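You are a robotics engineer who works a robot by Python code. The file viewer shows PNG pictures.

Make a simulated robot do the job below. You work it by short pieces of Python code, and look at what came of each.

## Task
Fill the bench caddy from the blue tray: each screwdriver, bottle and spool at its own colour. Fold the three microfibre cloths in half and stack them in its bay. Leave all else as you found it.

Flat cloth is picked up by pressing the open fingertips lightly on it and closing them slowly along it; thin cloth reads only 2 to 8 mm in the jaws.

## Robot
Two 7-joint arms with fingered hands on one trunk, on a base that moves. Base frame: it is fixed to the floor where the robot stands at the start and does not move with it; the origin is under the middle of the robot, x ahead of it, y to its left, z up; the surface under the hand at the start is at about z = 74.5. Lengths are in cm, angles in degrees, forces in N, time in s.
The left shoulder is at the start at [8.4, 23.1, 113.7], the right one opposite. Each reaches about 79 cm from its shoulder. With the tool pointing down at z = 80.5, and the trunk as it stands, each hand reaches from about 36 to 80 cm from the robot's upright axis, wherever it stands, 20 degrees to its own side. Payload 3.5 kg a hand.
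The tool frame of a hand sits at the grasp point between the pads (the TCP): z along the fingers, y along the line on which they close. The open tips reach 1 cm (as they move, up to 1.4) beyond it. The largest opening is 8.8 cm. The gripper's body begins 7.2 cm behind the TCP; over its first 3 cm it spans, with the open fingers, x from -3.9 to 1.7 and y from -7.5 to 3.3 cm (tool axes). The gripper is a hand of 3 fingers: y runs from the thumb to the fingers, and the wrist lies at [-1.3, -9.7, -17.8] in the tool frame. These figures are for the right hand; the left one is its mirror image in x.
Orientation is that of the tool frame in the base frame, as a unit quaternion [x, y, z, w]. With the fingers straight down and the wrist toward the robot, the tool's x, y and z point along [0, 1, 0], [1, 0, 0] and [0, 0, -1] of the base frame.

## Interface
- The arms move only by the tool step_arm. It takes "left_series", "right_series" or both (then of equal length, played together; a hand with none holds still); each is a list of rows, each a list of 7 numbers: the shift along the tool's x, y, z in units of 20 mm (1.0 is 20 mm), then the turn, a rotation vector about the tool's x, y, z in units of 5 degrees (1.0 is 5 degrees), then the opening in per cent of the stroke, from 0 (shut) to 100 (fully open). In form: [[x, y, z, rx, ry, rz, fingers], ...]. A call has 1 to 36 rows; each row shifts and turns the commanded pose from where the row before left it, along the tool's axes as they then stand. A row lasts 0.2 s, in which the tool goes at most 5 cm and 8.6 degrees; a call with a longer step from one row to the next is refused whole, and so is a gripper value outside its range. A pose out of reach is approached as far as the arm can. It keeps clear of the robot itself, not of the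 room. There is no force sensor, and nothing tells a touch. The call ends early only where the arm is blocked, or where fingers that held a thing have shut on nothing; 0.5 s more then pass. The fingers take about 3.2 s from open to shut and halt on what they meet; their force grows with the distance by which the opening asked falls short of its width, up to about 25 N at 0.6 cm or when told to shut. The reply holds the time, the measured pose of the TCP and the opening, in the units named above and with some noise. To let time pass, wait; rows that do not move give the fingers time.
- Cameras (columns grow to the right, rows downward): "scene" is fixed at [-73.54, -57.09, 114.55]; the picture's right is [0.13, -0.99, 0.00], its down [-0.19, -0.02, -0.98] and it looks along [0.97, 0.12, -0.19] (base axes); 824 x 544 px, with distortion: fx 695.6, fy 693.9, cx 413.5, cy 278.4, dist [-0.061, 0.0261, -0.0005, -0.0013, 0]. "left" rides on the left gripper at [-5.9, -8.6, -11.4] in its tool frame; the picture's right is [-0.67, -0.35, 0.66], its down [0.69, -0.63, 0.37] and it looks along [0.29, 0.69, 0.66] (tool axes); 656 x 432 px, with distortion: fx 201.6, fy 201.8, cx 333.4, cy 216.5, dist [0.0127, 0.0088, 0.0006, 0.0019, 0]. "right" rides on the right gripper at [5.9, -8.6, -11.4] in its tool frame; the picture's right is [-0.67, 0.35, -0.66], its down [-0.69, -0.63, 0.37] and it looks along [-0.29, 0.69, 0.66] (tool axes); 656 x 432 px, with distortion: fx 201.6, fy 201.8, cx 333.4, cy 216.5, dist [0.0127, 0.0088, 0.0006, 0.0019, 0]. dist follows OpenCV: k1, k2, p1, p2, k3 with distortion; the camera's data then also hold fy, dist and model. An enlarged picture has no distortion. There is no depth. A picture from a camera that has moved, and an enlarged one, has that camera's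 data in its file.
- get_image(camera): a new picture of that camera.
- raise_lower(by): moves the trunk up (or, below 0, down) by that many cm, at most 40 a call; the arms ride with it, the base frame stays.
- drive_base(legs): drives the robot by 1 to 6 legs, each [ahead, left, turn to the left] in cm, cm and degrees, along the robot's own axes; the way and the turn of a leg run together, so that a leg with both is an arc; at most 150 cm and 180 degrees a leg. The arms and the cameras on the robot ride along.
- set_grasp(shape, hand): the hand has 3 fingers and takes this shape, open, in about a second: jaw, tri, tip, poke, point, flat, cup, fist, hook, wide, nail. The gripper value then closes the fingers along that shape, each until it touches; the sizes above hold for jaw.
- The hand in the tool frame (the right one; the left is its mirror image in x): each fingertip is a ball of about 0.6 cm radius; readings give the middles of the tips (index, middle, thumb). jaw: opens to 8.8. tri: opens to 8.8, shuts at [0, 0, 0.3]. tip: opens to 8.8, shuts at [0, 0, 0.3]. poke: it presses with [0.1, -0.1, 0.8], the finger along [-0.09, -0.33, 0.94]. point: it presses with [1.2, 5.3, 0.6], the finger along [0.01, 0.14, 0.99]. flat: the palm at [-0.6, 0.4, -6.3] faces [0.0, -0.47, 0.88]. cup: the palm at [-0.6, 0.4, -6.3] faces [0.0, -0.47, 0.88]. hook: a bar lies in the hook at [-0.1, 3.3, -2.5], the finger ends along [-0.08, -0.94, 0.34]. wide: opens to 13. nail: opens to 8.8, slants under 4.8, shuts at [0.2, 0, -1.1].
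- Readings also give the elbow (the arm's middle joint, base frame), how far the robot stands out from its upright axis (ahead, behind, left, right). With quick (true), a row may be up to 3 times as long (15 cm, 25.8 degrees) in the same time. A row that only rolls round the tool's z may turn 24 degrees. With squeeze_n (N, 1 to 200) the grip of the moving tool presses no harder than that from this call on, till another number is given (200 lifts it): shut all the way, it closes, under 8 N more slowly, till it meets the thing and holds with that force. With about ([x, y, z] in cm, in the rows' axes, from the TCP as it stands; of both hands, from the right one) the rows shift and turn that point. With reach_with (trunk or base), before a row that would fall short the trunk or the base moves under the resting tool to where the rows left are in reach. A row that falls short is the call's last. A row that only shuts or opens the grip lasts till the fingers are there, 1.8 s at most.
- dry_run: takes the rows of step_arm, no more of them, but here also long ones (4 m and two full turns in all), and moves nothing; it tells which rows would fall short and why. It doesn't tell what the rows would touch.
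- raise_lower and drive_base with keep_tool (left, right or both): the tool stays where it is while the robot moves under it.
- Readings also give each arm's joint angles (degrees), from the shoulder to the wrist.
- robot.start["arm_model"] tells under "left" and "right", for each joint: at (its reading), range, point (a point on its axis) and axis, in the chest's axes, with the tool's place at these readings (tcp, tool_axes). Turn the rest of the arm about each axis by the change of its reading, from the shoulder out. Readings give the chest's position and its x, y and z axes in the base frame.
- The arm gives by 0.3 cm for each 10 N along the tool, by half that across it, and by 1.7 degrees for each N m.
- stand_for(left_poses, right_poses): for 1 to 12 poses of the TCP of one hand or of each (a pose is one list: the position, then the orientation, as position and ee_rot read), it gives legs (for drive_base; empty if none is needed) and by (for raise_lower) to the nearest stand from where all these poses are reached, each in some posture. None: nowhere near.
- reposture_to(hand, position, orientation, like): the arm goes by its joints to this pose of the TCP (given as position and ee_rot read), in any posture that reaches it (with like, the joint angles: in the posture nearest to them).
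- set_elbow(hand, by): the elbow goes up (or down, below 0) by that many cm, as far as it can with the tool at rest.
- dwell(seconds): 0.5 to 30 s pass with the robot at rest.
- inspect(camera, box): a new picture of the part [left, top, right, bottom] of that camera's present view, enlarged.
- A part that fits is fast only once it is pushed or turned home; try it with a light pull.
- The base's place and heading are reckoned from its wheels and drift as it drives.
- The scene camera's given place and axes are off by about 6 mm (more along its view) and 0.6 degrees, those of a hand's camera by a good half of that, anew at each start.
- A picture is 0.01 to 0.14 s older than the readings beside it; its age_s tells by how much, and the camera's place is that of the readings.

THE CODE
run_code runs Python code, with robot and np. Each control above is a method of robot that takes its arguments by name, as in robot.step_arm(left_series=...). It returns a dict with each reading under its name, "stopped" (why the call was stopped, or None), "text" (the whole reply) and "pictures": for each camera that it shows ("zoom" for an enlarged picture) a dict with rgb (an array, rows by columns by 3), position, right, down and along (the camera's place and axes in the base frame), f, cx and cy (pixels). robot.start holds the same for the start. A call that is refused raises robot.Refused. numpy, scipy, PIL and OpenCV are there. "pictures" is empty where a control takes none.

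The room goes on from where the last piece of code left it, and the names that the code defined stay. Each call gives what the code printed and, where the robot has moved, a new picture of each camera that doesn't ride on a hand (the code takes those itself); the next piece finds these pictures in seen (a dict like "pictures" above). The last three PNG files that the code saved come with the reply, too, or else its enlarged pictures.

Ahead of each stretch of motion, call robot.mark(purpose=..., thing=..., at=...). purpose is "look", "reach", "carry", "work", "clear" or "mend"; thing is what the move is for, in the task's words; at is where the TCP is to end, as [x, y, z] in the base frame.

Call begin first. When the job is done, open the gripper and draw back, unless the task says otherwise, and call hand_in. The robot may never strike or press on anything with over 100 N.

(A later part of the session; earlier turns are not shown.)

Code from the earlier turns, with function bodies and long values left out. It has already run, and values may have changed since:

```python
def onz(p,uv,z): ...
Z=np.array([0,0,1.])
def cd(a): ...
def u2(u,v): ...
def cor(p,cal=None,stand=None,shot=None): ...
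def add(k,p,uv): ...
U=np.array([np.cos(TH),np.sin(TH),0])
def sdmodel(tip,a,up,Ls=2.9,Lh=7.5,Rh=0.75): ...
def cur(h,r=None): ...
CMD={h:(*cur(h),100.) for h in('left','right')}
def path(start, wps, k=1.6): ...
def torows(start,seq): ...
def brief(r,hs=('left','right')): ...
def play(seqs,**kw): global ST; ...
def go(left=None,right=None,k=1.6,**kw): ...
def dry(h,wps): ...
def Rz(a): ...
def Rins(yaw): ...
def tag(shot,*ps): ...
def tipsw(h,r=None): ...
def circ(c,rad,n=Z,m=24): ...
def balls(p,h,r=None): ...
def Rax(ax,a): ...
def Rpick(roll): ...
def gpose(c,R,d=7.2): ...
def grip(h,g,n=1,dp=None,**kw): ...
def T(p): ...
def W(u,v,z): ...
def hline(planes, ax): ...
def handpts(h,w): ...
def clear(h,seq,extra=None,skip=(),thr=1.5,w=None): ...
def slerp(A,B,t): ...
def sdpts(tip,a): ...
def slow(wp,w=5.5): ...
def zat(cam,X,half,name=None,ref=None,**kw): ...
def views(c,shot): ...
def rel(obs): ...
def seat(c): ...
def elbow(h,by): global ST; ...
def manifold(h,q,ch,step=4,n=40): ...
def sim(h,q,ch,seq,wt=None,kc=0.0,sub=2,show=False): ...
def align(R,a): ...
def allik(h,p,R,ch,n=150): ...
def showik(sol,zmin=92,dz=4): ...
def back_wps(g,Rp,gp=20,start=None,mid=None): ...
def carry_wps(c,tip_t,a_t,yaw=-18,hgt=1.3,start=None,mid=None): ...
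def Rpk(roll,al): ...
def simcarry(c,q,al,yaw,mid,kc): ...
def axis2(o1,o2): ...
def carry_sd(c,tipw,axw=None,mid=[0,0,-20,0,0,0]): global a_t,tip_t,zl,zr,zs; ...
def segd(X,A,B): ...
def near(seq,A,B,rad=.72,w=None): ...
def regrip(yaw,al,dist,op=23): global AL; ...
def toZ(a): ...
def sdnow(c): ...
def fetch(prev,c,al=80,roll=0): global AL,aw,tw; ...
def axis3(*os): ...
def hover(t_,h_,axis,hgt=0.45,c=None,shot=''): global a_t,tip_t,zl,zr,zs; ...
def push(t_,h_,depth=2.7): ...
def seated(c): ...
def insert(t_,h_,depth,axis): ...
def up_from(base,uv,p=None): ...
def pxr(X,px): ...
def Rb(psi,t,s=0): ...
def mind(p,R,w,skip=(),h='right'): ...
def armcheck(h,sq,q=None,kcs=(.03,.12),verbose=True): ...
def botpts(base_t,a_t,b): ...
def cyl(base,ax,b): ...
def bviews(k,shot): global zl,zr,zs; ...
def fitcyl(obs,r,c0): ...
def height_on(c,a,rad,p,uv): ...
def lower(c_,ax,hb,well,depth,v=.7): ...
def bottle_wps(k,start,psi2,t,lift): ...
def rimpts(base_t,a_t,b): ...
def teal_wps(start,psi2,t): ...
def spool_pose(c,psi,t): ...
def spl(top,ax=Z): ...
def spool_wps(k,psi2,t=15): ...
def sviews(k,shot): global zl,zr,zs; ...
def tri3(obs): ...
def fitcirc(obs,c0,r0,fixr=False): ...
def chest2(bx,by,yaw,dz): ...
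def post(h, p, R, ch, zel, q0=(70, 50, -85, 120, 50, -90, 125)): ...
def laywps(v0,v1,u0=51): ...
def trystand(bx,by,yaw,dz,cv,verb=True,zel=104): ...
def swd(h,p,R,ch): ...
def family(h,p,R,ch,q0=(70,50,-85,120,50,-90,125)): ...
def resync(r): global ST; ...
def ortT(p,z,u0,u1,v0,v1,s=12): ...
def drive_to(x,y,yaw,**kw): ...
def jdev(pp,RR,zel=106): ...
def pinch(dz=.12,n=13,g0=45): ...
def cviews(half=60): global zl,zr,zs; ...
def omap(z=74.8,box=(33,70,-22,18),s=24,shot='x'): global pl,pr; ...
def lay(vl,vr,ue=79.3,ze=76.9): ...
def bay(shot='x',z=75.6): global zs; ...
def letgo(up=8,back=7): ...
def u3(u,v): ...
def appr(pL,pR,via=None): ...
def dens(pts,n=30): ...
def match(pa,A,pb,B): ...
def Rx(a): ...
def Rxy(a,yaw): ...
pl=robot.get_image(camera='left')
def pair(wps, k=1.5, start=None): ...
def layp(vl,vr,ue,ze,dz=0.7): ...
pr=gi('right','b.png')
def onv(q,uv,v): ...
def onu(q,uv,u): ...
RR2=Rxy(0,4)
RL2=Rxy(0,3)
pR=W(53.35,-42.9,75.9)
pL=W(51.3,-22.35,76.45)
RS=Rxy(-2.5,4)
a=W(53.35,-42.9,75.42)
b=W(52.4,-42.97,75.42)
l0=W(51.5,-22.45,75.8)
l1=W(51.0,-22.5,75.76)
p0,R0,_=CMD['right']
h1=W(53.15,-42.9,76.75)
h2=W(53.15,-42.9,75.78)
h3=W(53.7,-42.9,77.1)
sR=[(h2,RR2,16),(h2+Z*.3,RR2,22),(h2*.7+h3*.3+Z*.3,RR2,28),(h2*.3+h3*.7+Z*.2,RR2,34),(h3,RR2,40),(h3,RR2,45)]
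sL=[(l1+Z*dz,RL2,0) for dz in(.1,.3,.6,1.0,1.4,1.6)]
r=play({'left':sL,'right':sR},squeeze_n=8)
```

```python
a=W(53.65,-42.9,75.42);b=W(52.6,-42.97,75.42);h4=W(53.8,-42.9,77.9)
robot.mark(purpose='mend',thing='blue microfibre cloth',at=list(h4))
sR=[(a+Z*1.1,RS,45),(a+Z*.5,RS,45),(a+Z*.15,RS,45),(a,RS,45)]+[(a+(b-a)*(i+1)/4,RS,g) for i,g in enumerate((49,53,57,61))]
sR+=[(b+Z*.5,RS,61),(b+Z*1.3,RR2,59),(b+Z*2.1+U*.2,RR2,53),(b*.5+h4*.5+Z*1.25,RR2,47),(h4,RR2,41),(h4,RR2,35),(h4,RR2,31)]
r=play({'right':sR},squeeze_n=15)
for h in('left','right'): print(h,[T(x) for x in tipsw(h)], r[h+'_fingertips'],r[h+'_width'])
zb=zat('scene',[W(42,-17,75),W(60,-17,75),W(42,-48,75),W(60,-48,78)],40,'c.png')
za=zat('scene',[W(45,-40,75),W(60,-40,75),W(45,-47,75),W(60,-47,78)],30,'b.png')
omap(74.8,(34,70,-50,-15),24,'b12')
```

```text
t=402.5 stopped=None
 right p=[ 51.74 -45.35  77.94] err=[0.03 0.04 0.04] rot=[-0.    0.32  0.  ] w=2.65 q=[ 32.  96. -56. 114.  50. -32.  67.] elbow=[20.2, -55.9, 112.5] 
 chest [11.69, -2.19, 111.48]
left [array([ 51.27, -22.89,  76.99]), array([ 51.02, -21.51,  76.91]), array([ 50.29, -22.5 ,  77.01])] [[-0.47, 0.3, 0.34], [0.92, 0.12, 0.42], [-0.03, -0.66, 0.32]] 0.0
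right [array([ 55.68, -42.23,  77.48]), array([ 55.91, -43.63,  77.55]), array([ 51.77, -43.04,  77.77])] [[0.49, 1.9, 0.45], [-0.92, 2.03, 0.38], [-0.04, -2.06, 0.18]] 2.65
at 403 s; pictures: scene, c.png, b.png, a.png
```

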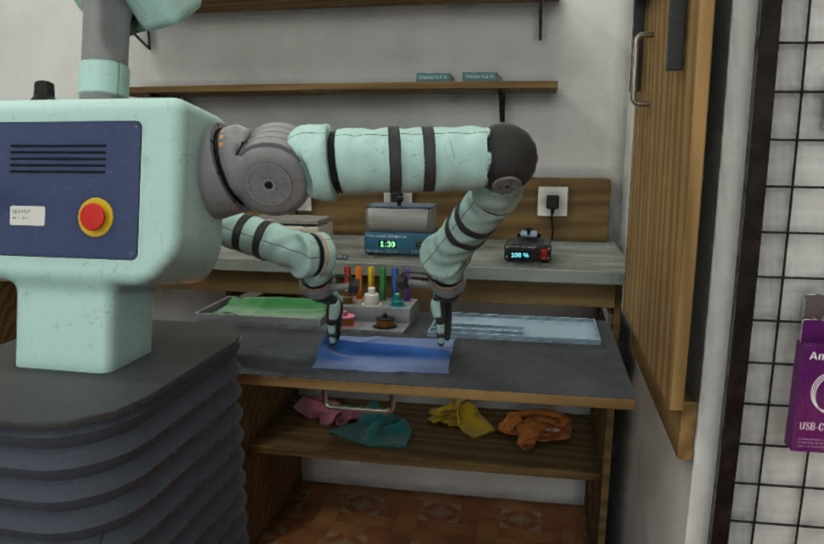

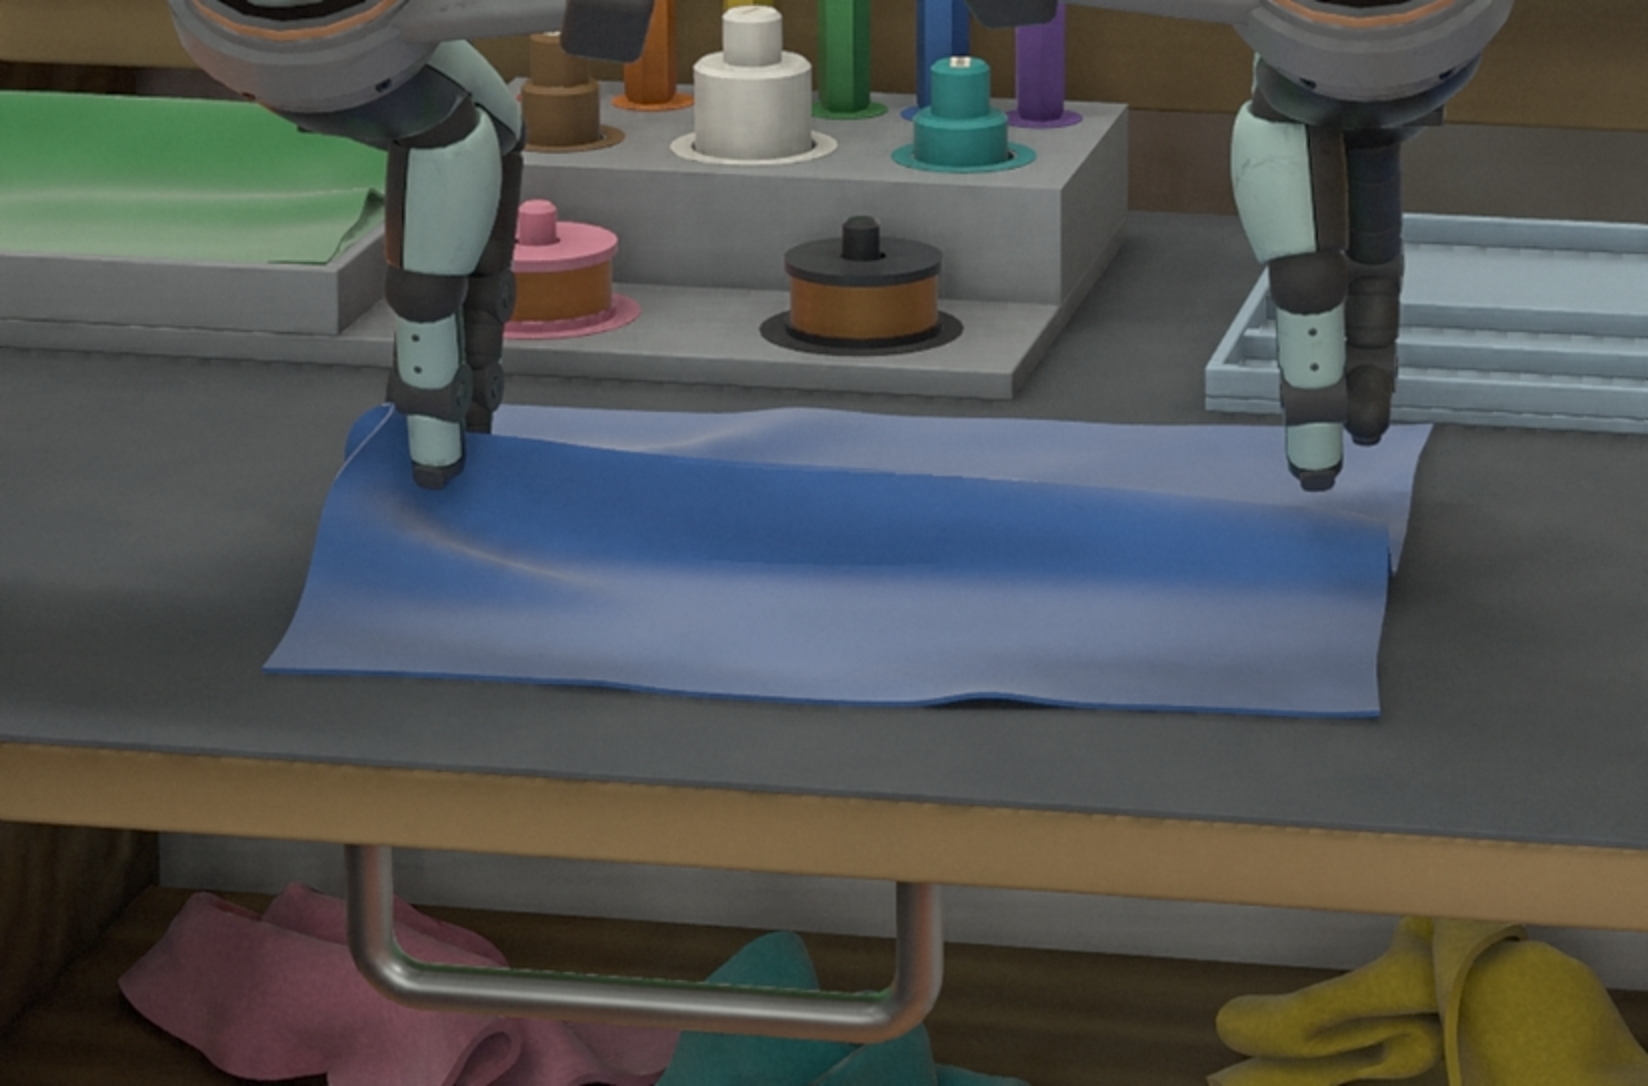

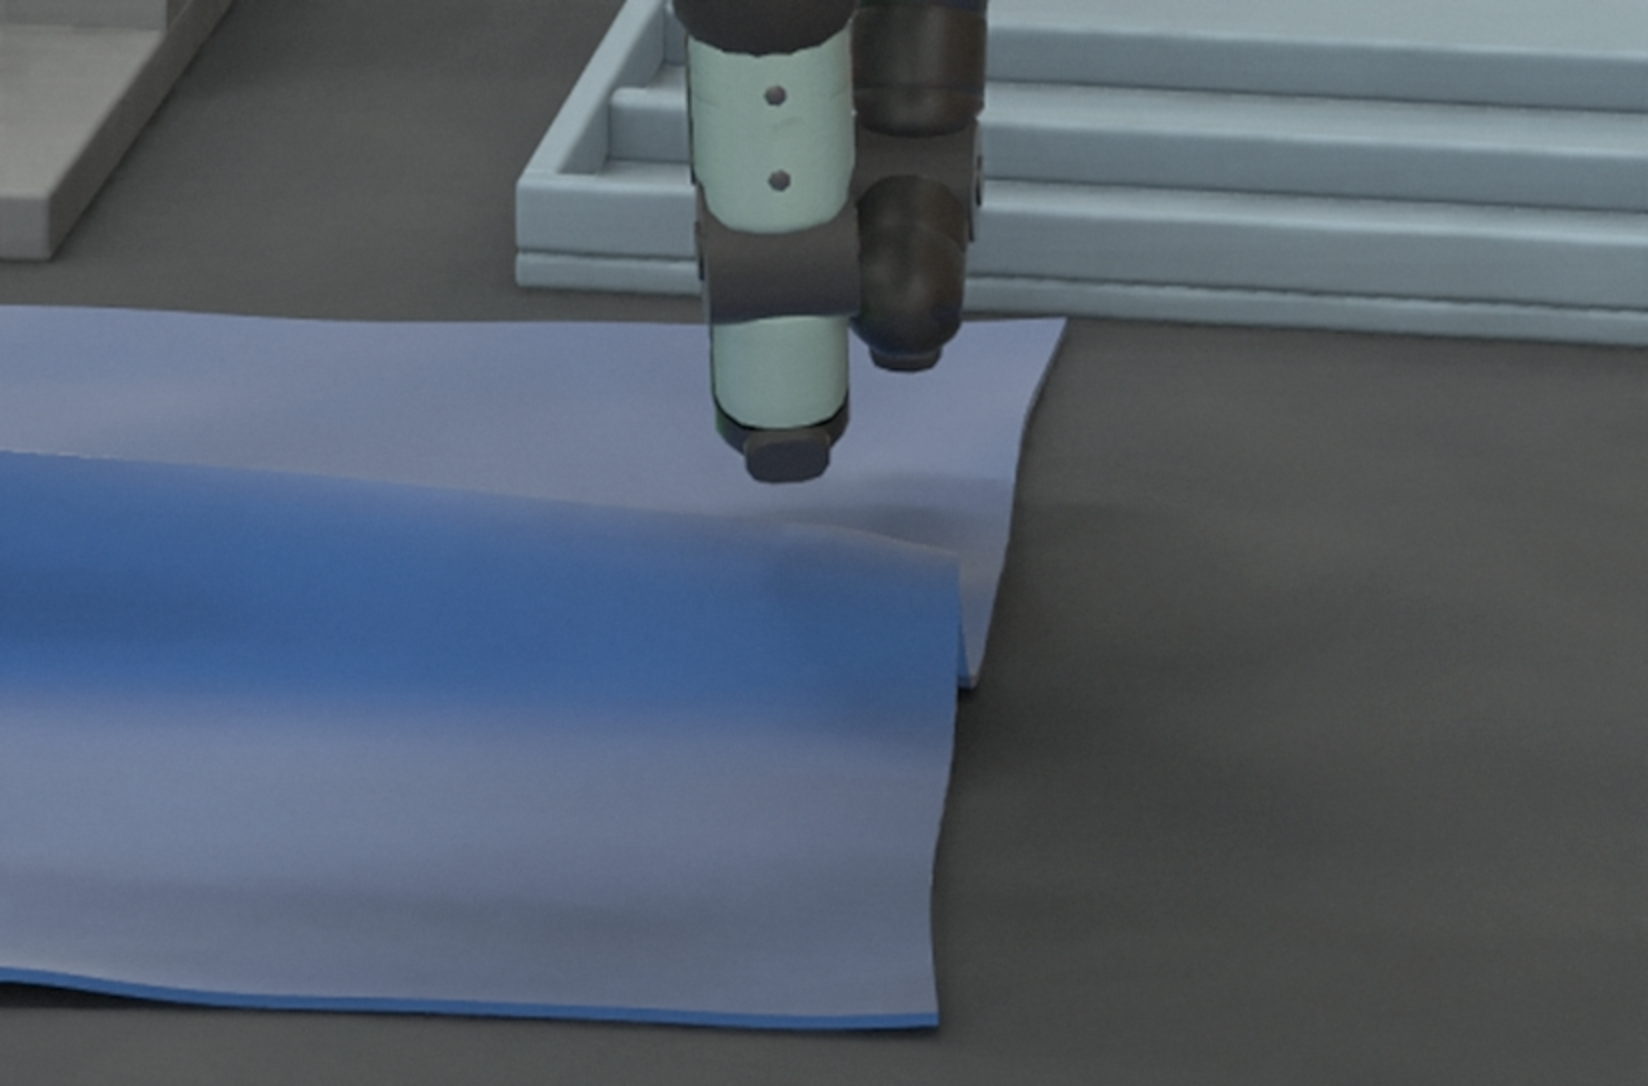

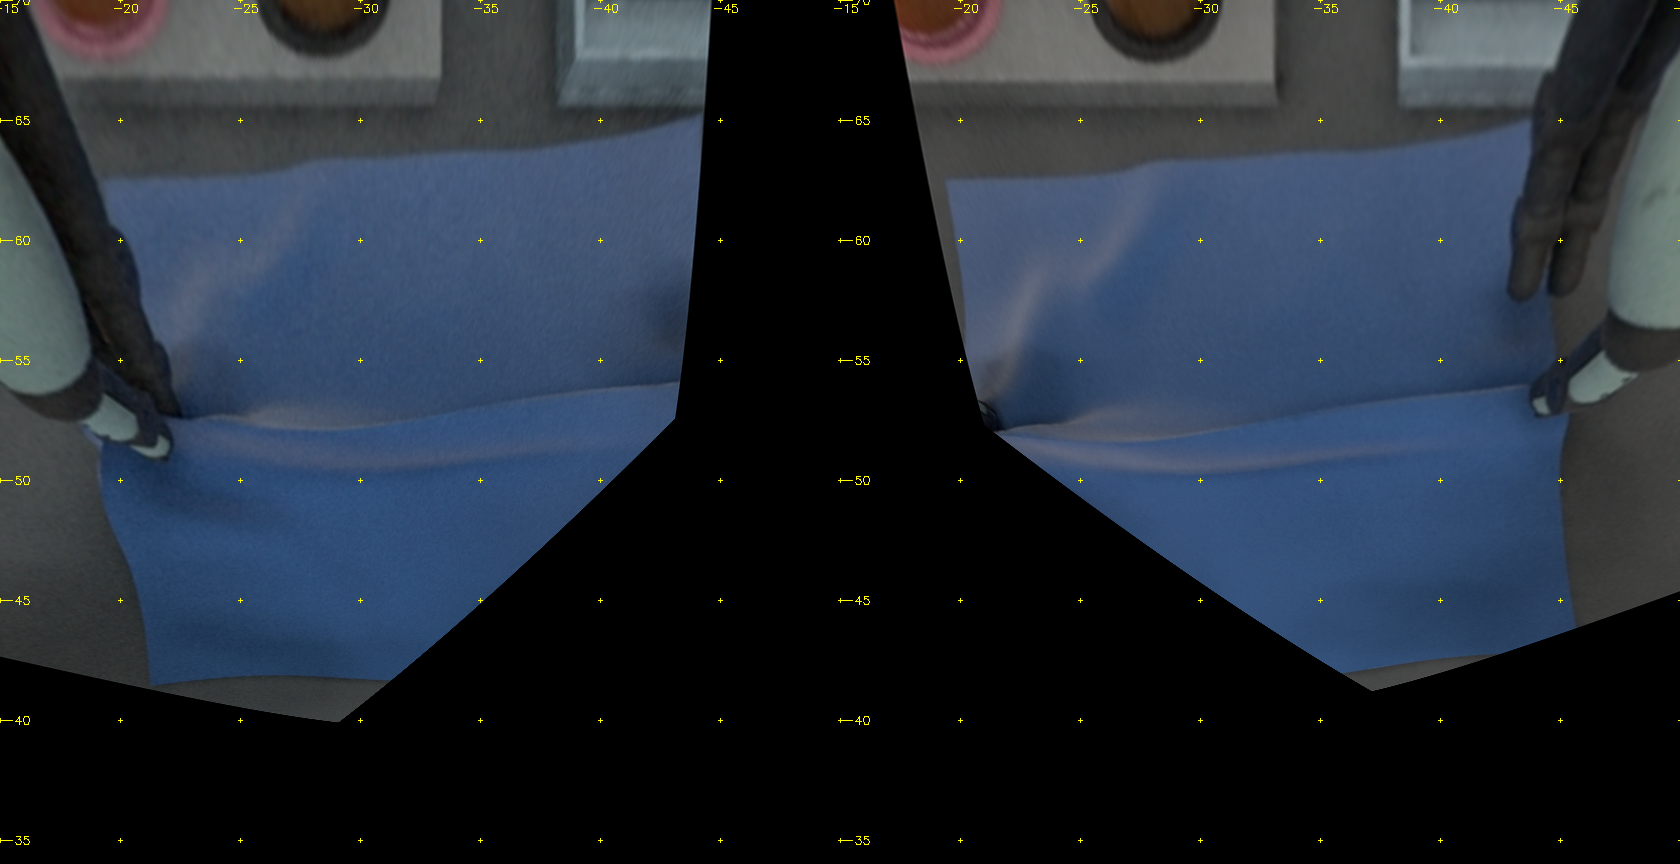

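```python
q=cor(za)
for n,uv,z in [('near',(938,1018),74.8),('e1',(932,890),74.8),('foot',(951,760),74.85),('valley',(970,684),74.8),('e2',(1016,480),74.8),('far',(1066,320),74.8)]:
    print(n,T(onz(q,u2(*uv),z)))
for u in(52,52.5,53,53.5): print('crest',onu(q,u2(958,555),u),onu(q,u2(790,522),u))
print(T(cor(pl)['position']),T(cor(pr)['position']))
zc=zat('right',[W(49,-46,75),W(56,-46,75),W(53,-40,77)],30,'b.png')
zd=zat('left',[W(49,-46,75),W(56,-46,75),W(53,-40,77)],30,'a.png')
```

```text
near [ 42.87 -45.67  74.8 ]
e1 [ 46.38 -45.15  74.8 ]
foot [ 50.05 -44.83  74.85]
valley [ 52.56 -44.68  74.8 ]
e2 [ 59.33 -44.26  74.8 ]
far [ 65.17 -44.03  74.8 ]
crest [ 52.   -44.62  76.24] [ 52.   -43.01  76.47]
crest [ 52.5  -44.56  76.09] [ 52.5  -42.94  76.32]
crest [ 53.   -44.49  75.94] [ 53.   -42.87  76.17]
crest [ 53.5  -44.43  75.78] [ 53.5  -42.8   76.01]
[ 42.78 -28.81  88.69] [ 44.54 -37.23  89.76]
at 403 s; pictures: b.png, a.png
```

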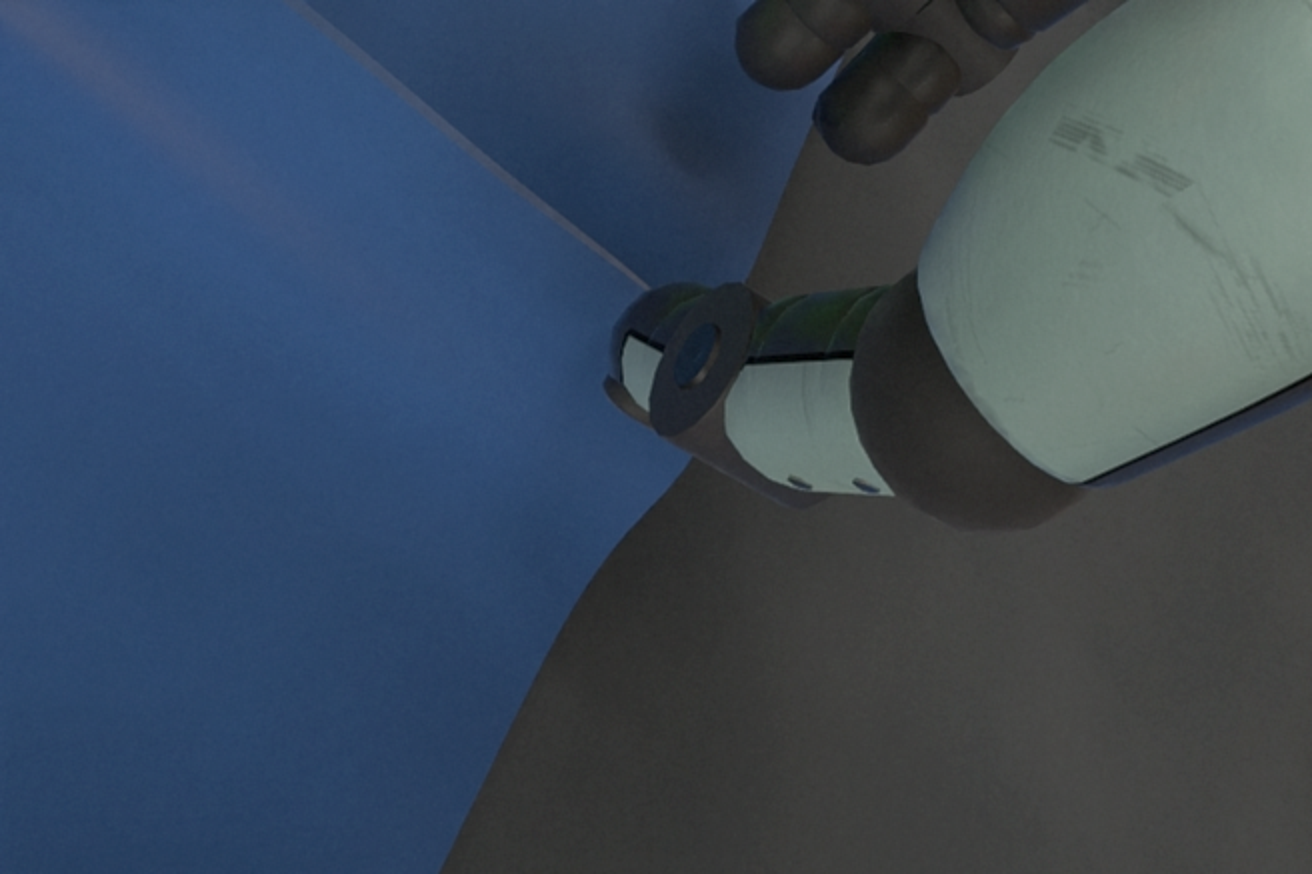

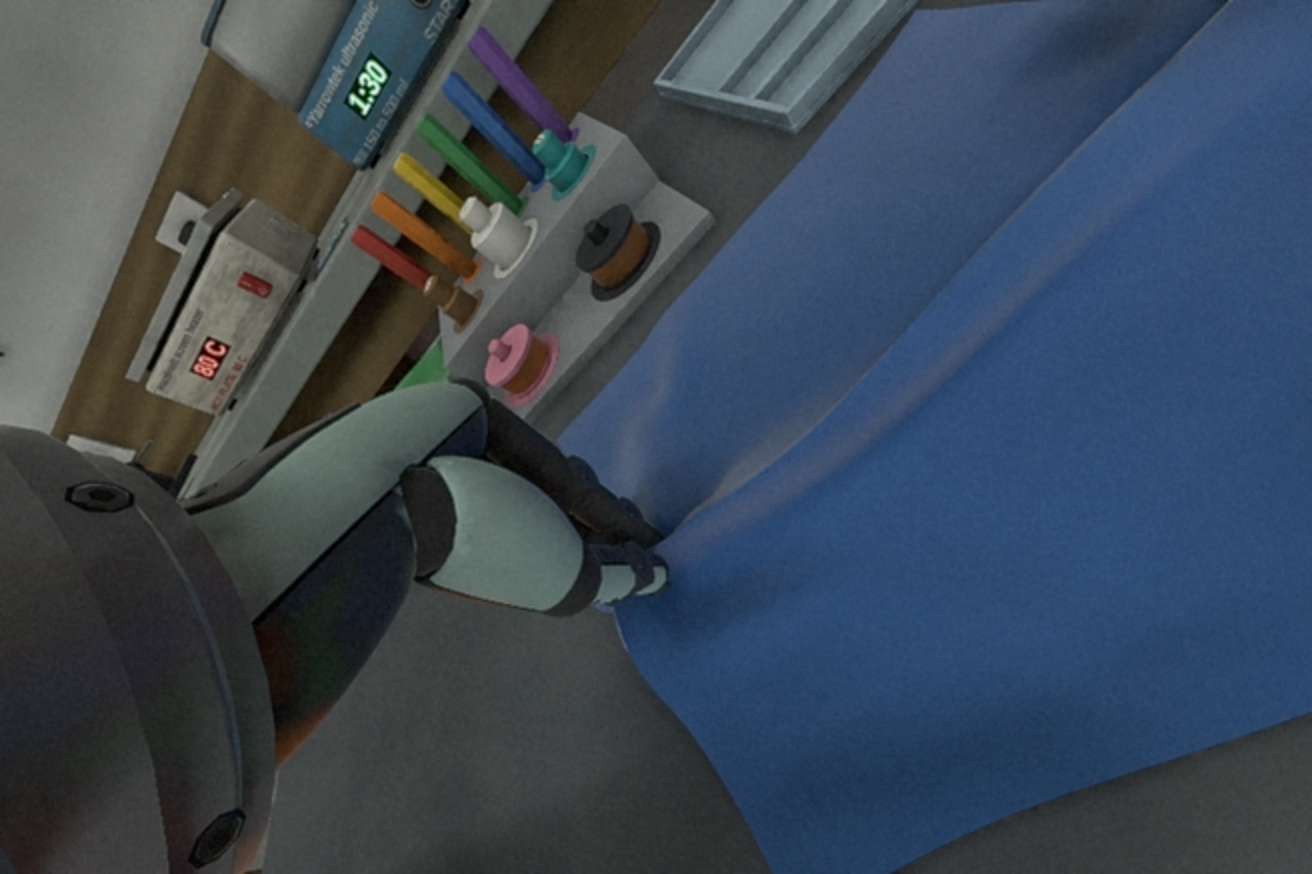

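```python
a=W(52.3,-42.95,75.42);b=W(51.45,-43.0,75.42);h5=W(53.7,-42.9,76.9)
robot.mark(purpose='mend',thing='blue microfibre cloth',at=list(h5))
sR=[(h4*.65+a*.35+Z*.55,RS,37),(h4*.25+a*.75+Z*.9,RS,42),(a+Z*.8,RS,45),(a+Z*.2,RS,45),(a,RS,45)]+[(a+(b-a)*(i+1)/3,RS,g) for i,g in enumerate((49,53.5,58))]
sR+=[(b+Z*.5,RS,58),(b+Z*1.2+U*.2,RS,57),(b*.5+h5*.5+Z*.75,RS,52),(h5,RS,48)]
r=play({'right':sR},squeeze_n=15)
for h in('left','right'): print(h,[T(x) for x in tipsw(h)], r[h+'_fingertips'],r[h+'_width'])
zb=zat('scene',[W(42,-17,75),W(60,-17,75),W(42,-48,75),W(60,-48,78)],40,'c.png')
za=zat('scene',[W(45,-40,75),W(60,-40,75),W(45,-47,75),W(60,-47,78)],30,'b.png')
omap(74.8,(34,70,-50,-15),24,'b13')
```

```text
t=405.4 stopped=None
 right p=[ 51.65 -45.36  76.91] err=[0.04 0.03 0.01] rot=[-0.03  0.23  0.  ] w=4.28 q=[ 27.  94. -52. 114.  41. -31.  73.] elbow=[19.7, -56.0, 111.5] 
 chest [11.7, -2.2, 111.47]
left [array([ 51.33, -22.92,  77.03]), array([ 51.08, -21.54,  76.95]), array([ 50.35, -22.53,  77.05])] [[-0.47, 0.3, 0.34], [0.92, 0.12, 0.42], [-0.03, -0.66, 0.32]] 0.0
right [array([ 56.23, -42.11,  76.73]), array([ 56.49, -43.53,  76.69]), array([ 50.81, -43.04,  76.57])] [[0.58, 2.53, 0.28], [-0.85, 2.69, 0.33], [0.03, -2.94, 0.22]] 4.28
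at 405 s; pictures: scene, c.png, b.png, a.png
```

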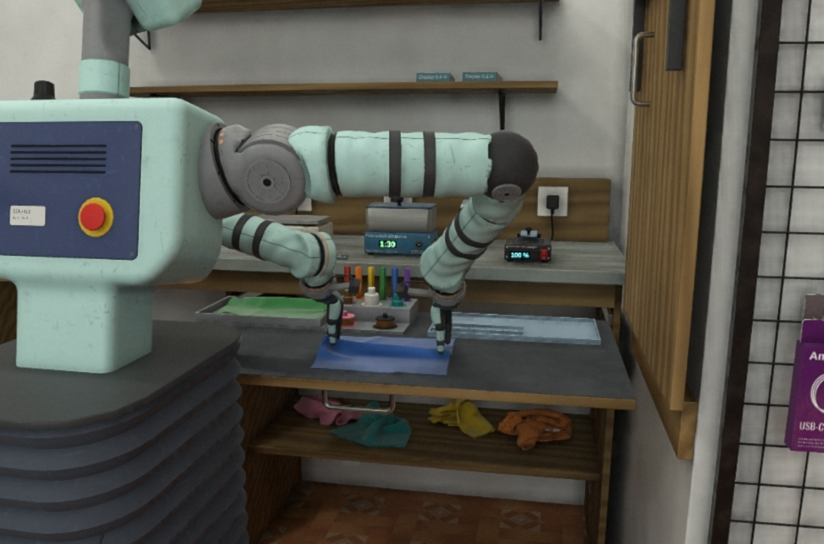

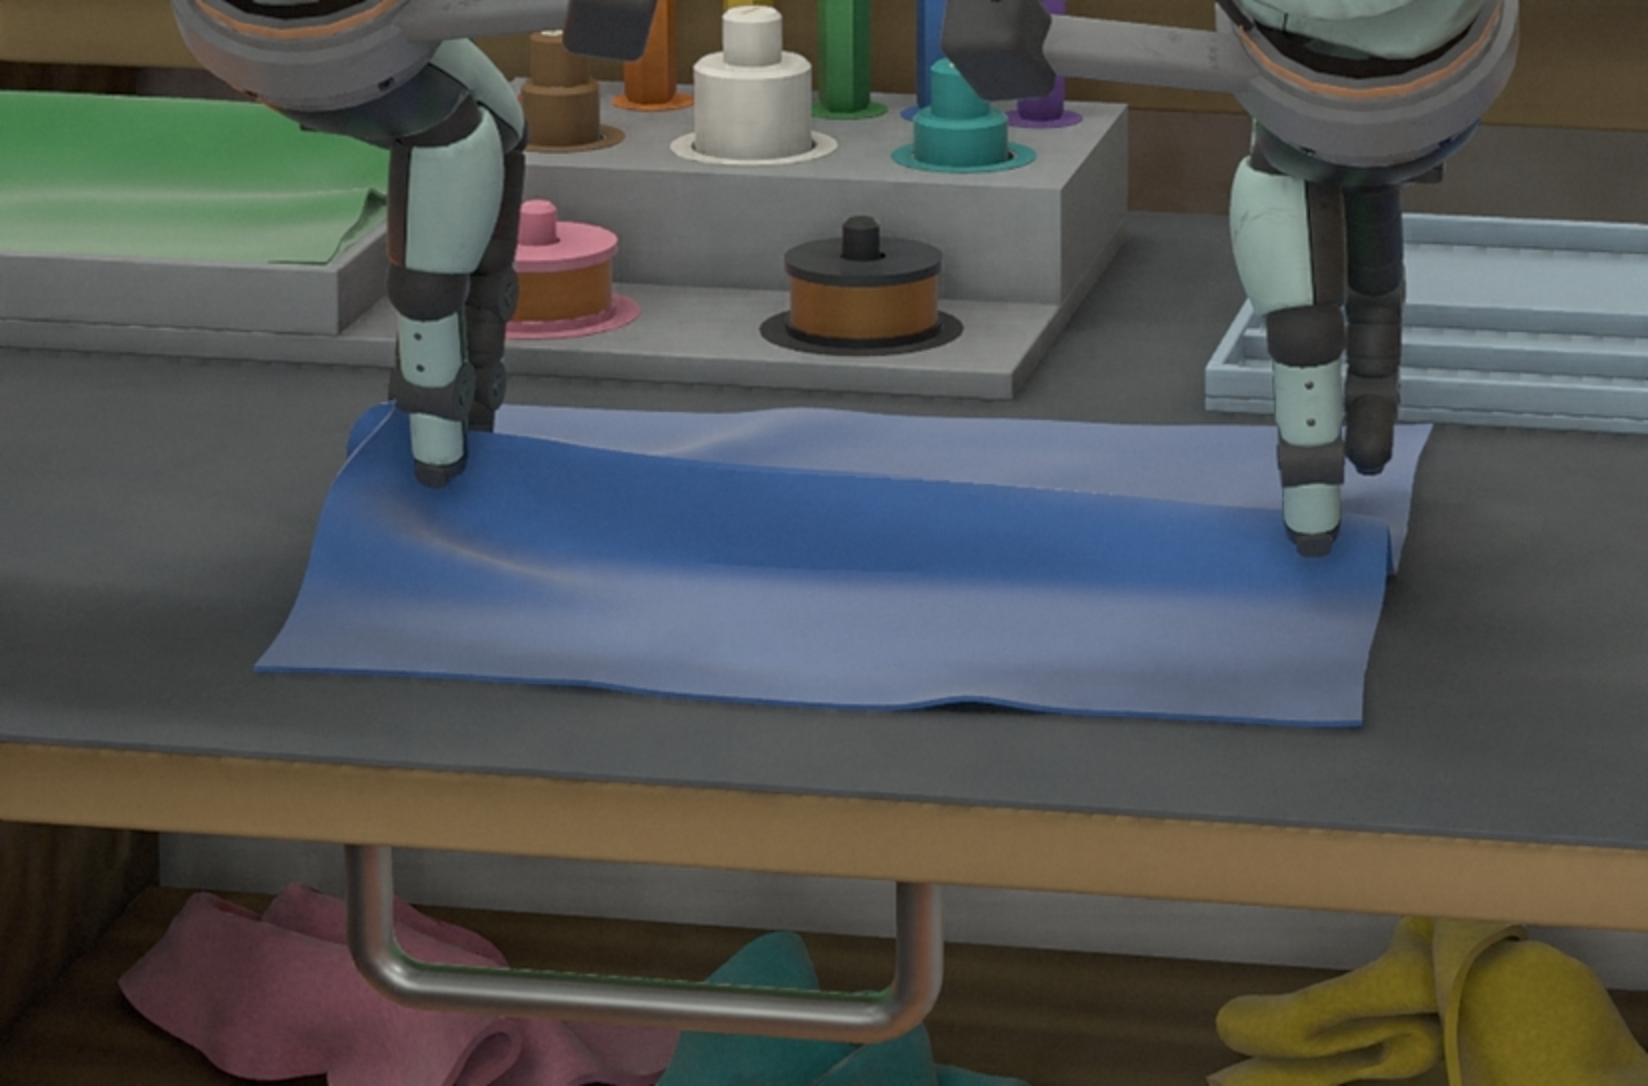

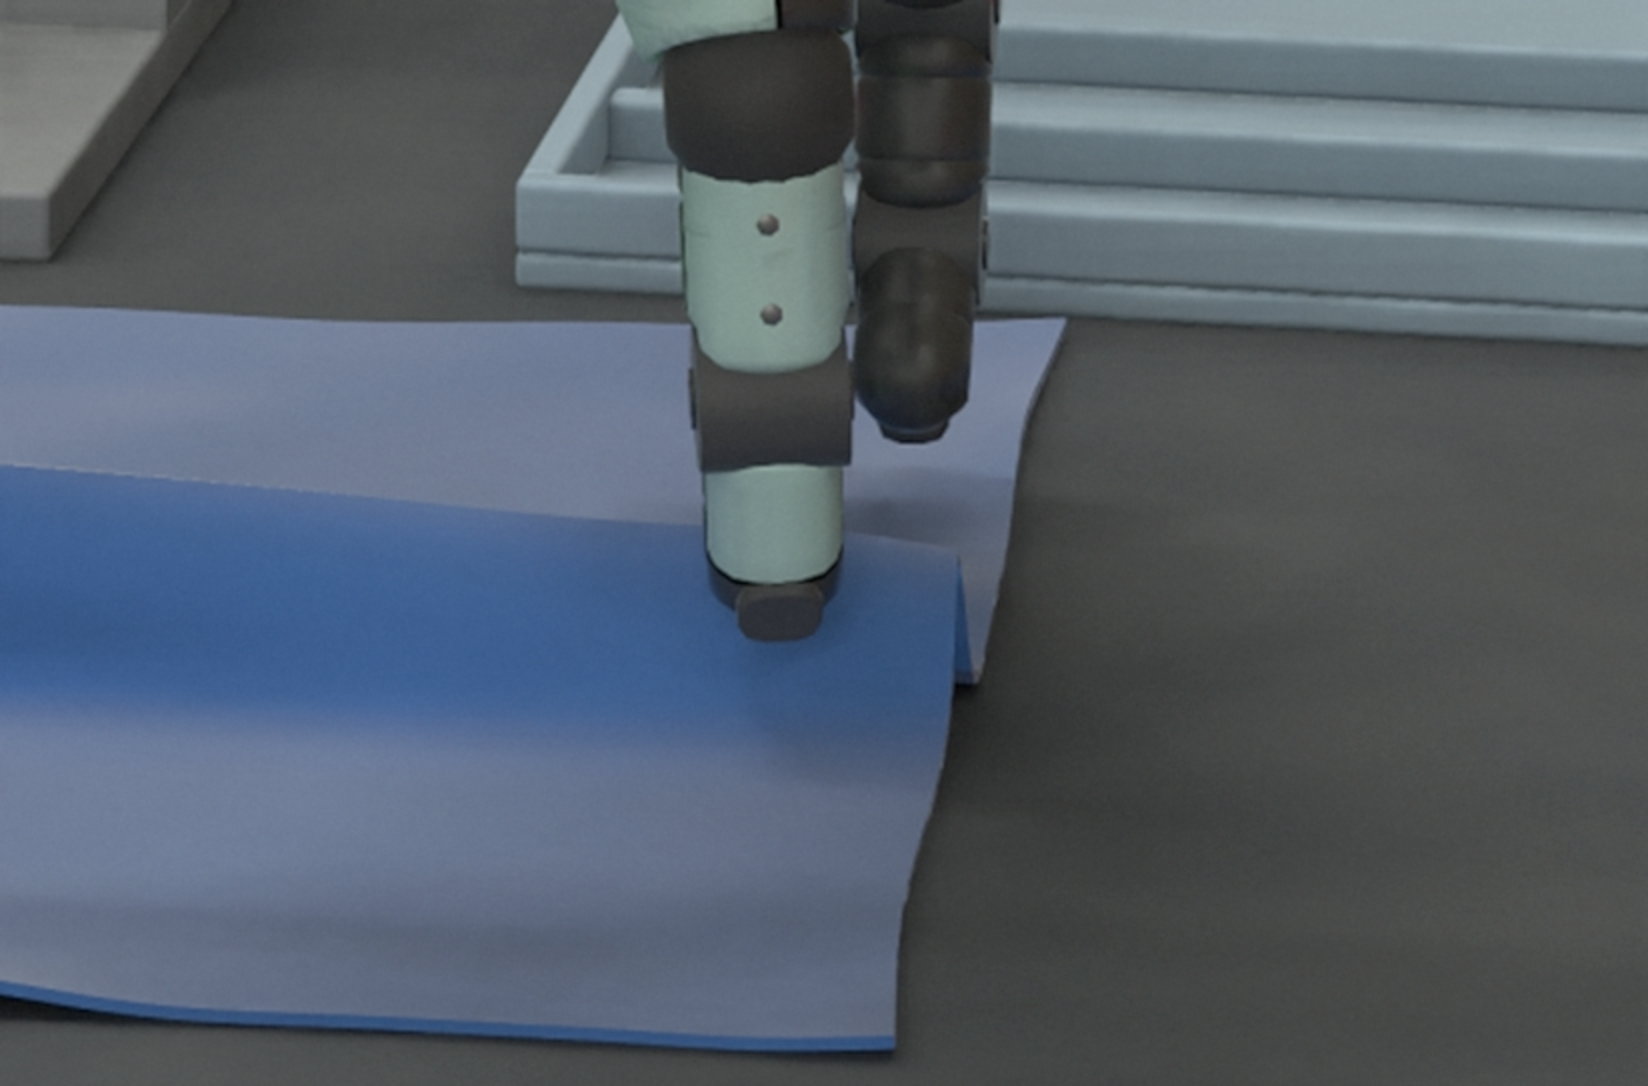

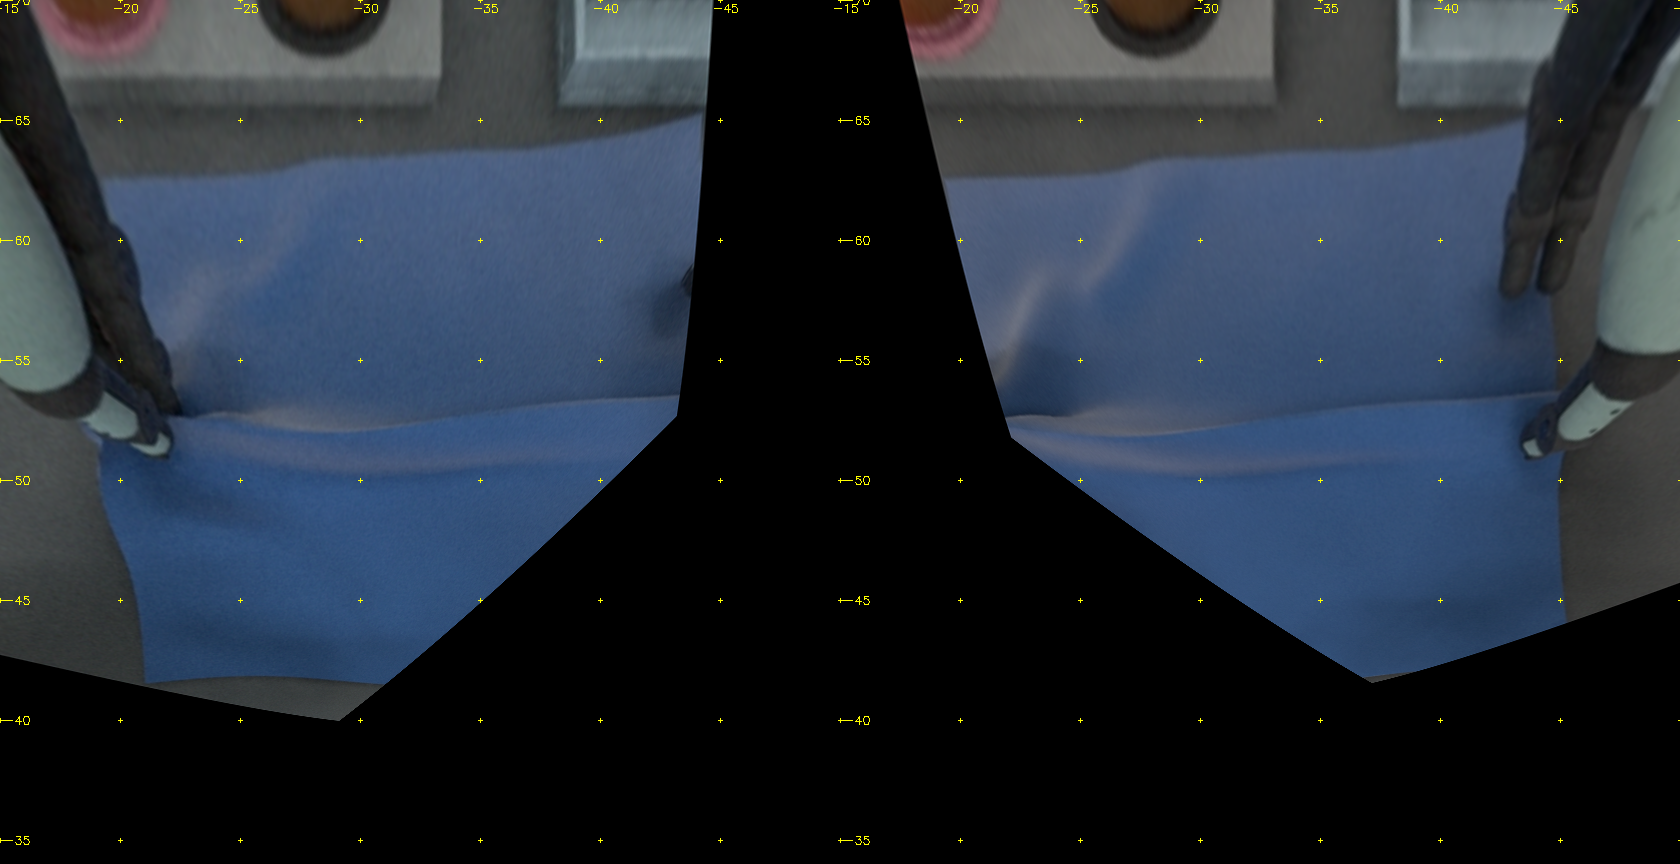

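```python
robot.mark(purpose='mend',thing='blue microfibre cloth',at=list(W(54.0,-42.9,75.5)))
P=[(54.1,77.2),(54.6,77.2),(54.45,76.75),(54.05,76.25),(53.6,75.75),(53.2,75.5),(52.7,75.48),(52.3,75.48),(52.3,75.48),(52.6,75.5),(52.95,75.5),(53.3,75.5),(53.65,75.5),(54.0,75.5)]
r=play({'right':[(W(u,-42.92+.07*(u-53.7),z),RS,48) for u,z in P]},squeeze_n=25)
for h in('left','right'): print(h,[T(x) for x in tipsw(h)], r[h+'_fingertips'],r[h+'_width'])
zb=zat('scene',[W(42,-17,75),W(60,-17,75),W(42,-48,75),W(60,-48,78)],40,'c.png')
za=zat('scene',[W(45,-40,75),W(60,-40,75),W(45,-47,75),W(60,-47,78)],30,'b.png')
omap(74.8,(34,70,-50,-15),24,'b14')
```

```text
t=408.7 stopped=None
 right p=[ 51.77 -45.39  75.67] err=[-0.14  0.01  0.17] rot=[-0.03  0.55 -0.16] w=4.83 q=[ 29.  92. -55. 112.  39. -30.  73.] elbow=[20.2, -55.9, 110.6] 
 chest [11.58, -2.13, 111.53]
left [array([ 51.3 , -22.89,  77.05]), array([ 51.05, -21.51,  76.97]), array([ 50.32, -22.5 ,  77.07])] [[-0.47, 0.3, 0.34], [0.92, 0.12, 0.42], [-0.03, -0.66, 0.32]] 0.0
right [array([ 56.47, -42.18,  75.47]), array([ 56.61, -43.56,  75.43]), array([ 50.26, -43.11,  75.36])] [[0.54, 2.65, 0.29], [-0.85, 2.69, 0.33], [0.03, -3.61, 0.19]] 4.83
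at 409 s; pictures: scene, c.png, b.png, a.png
```

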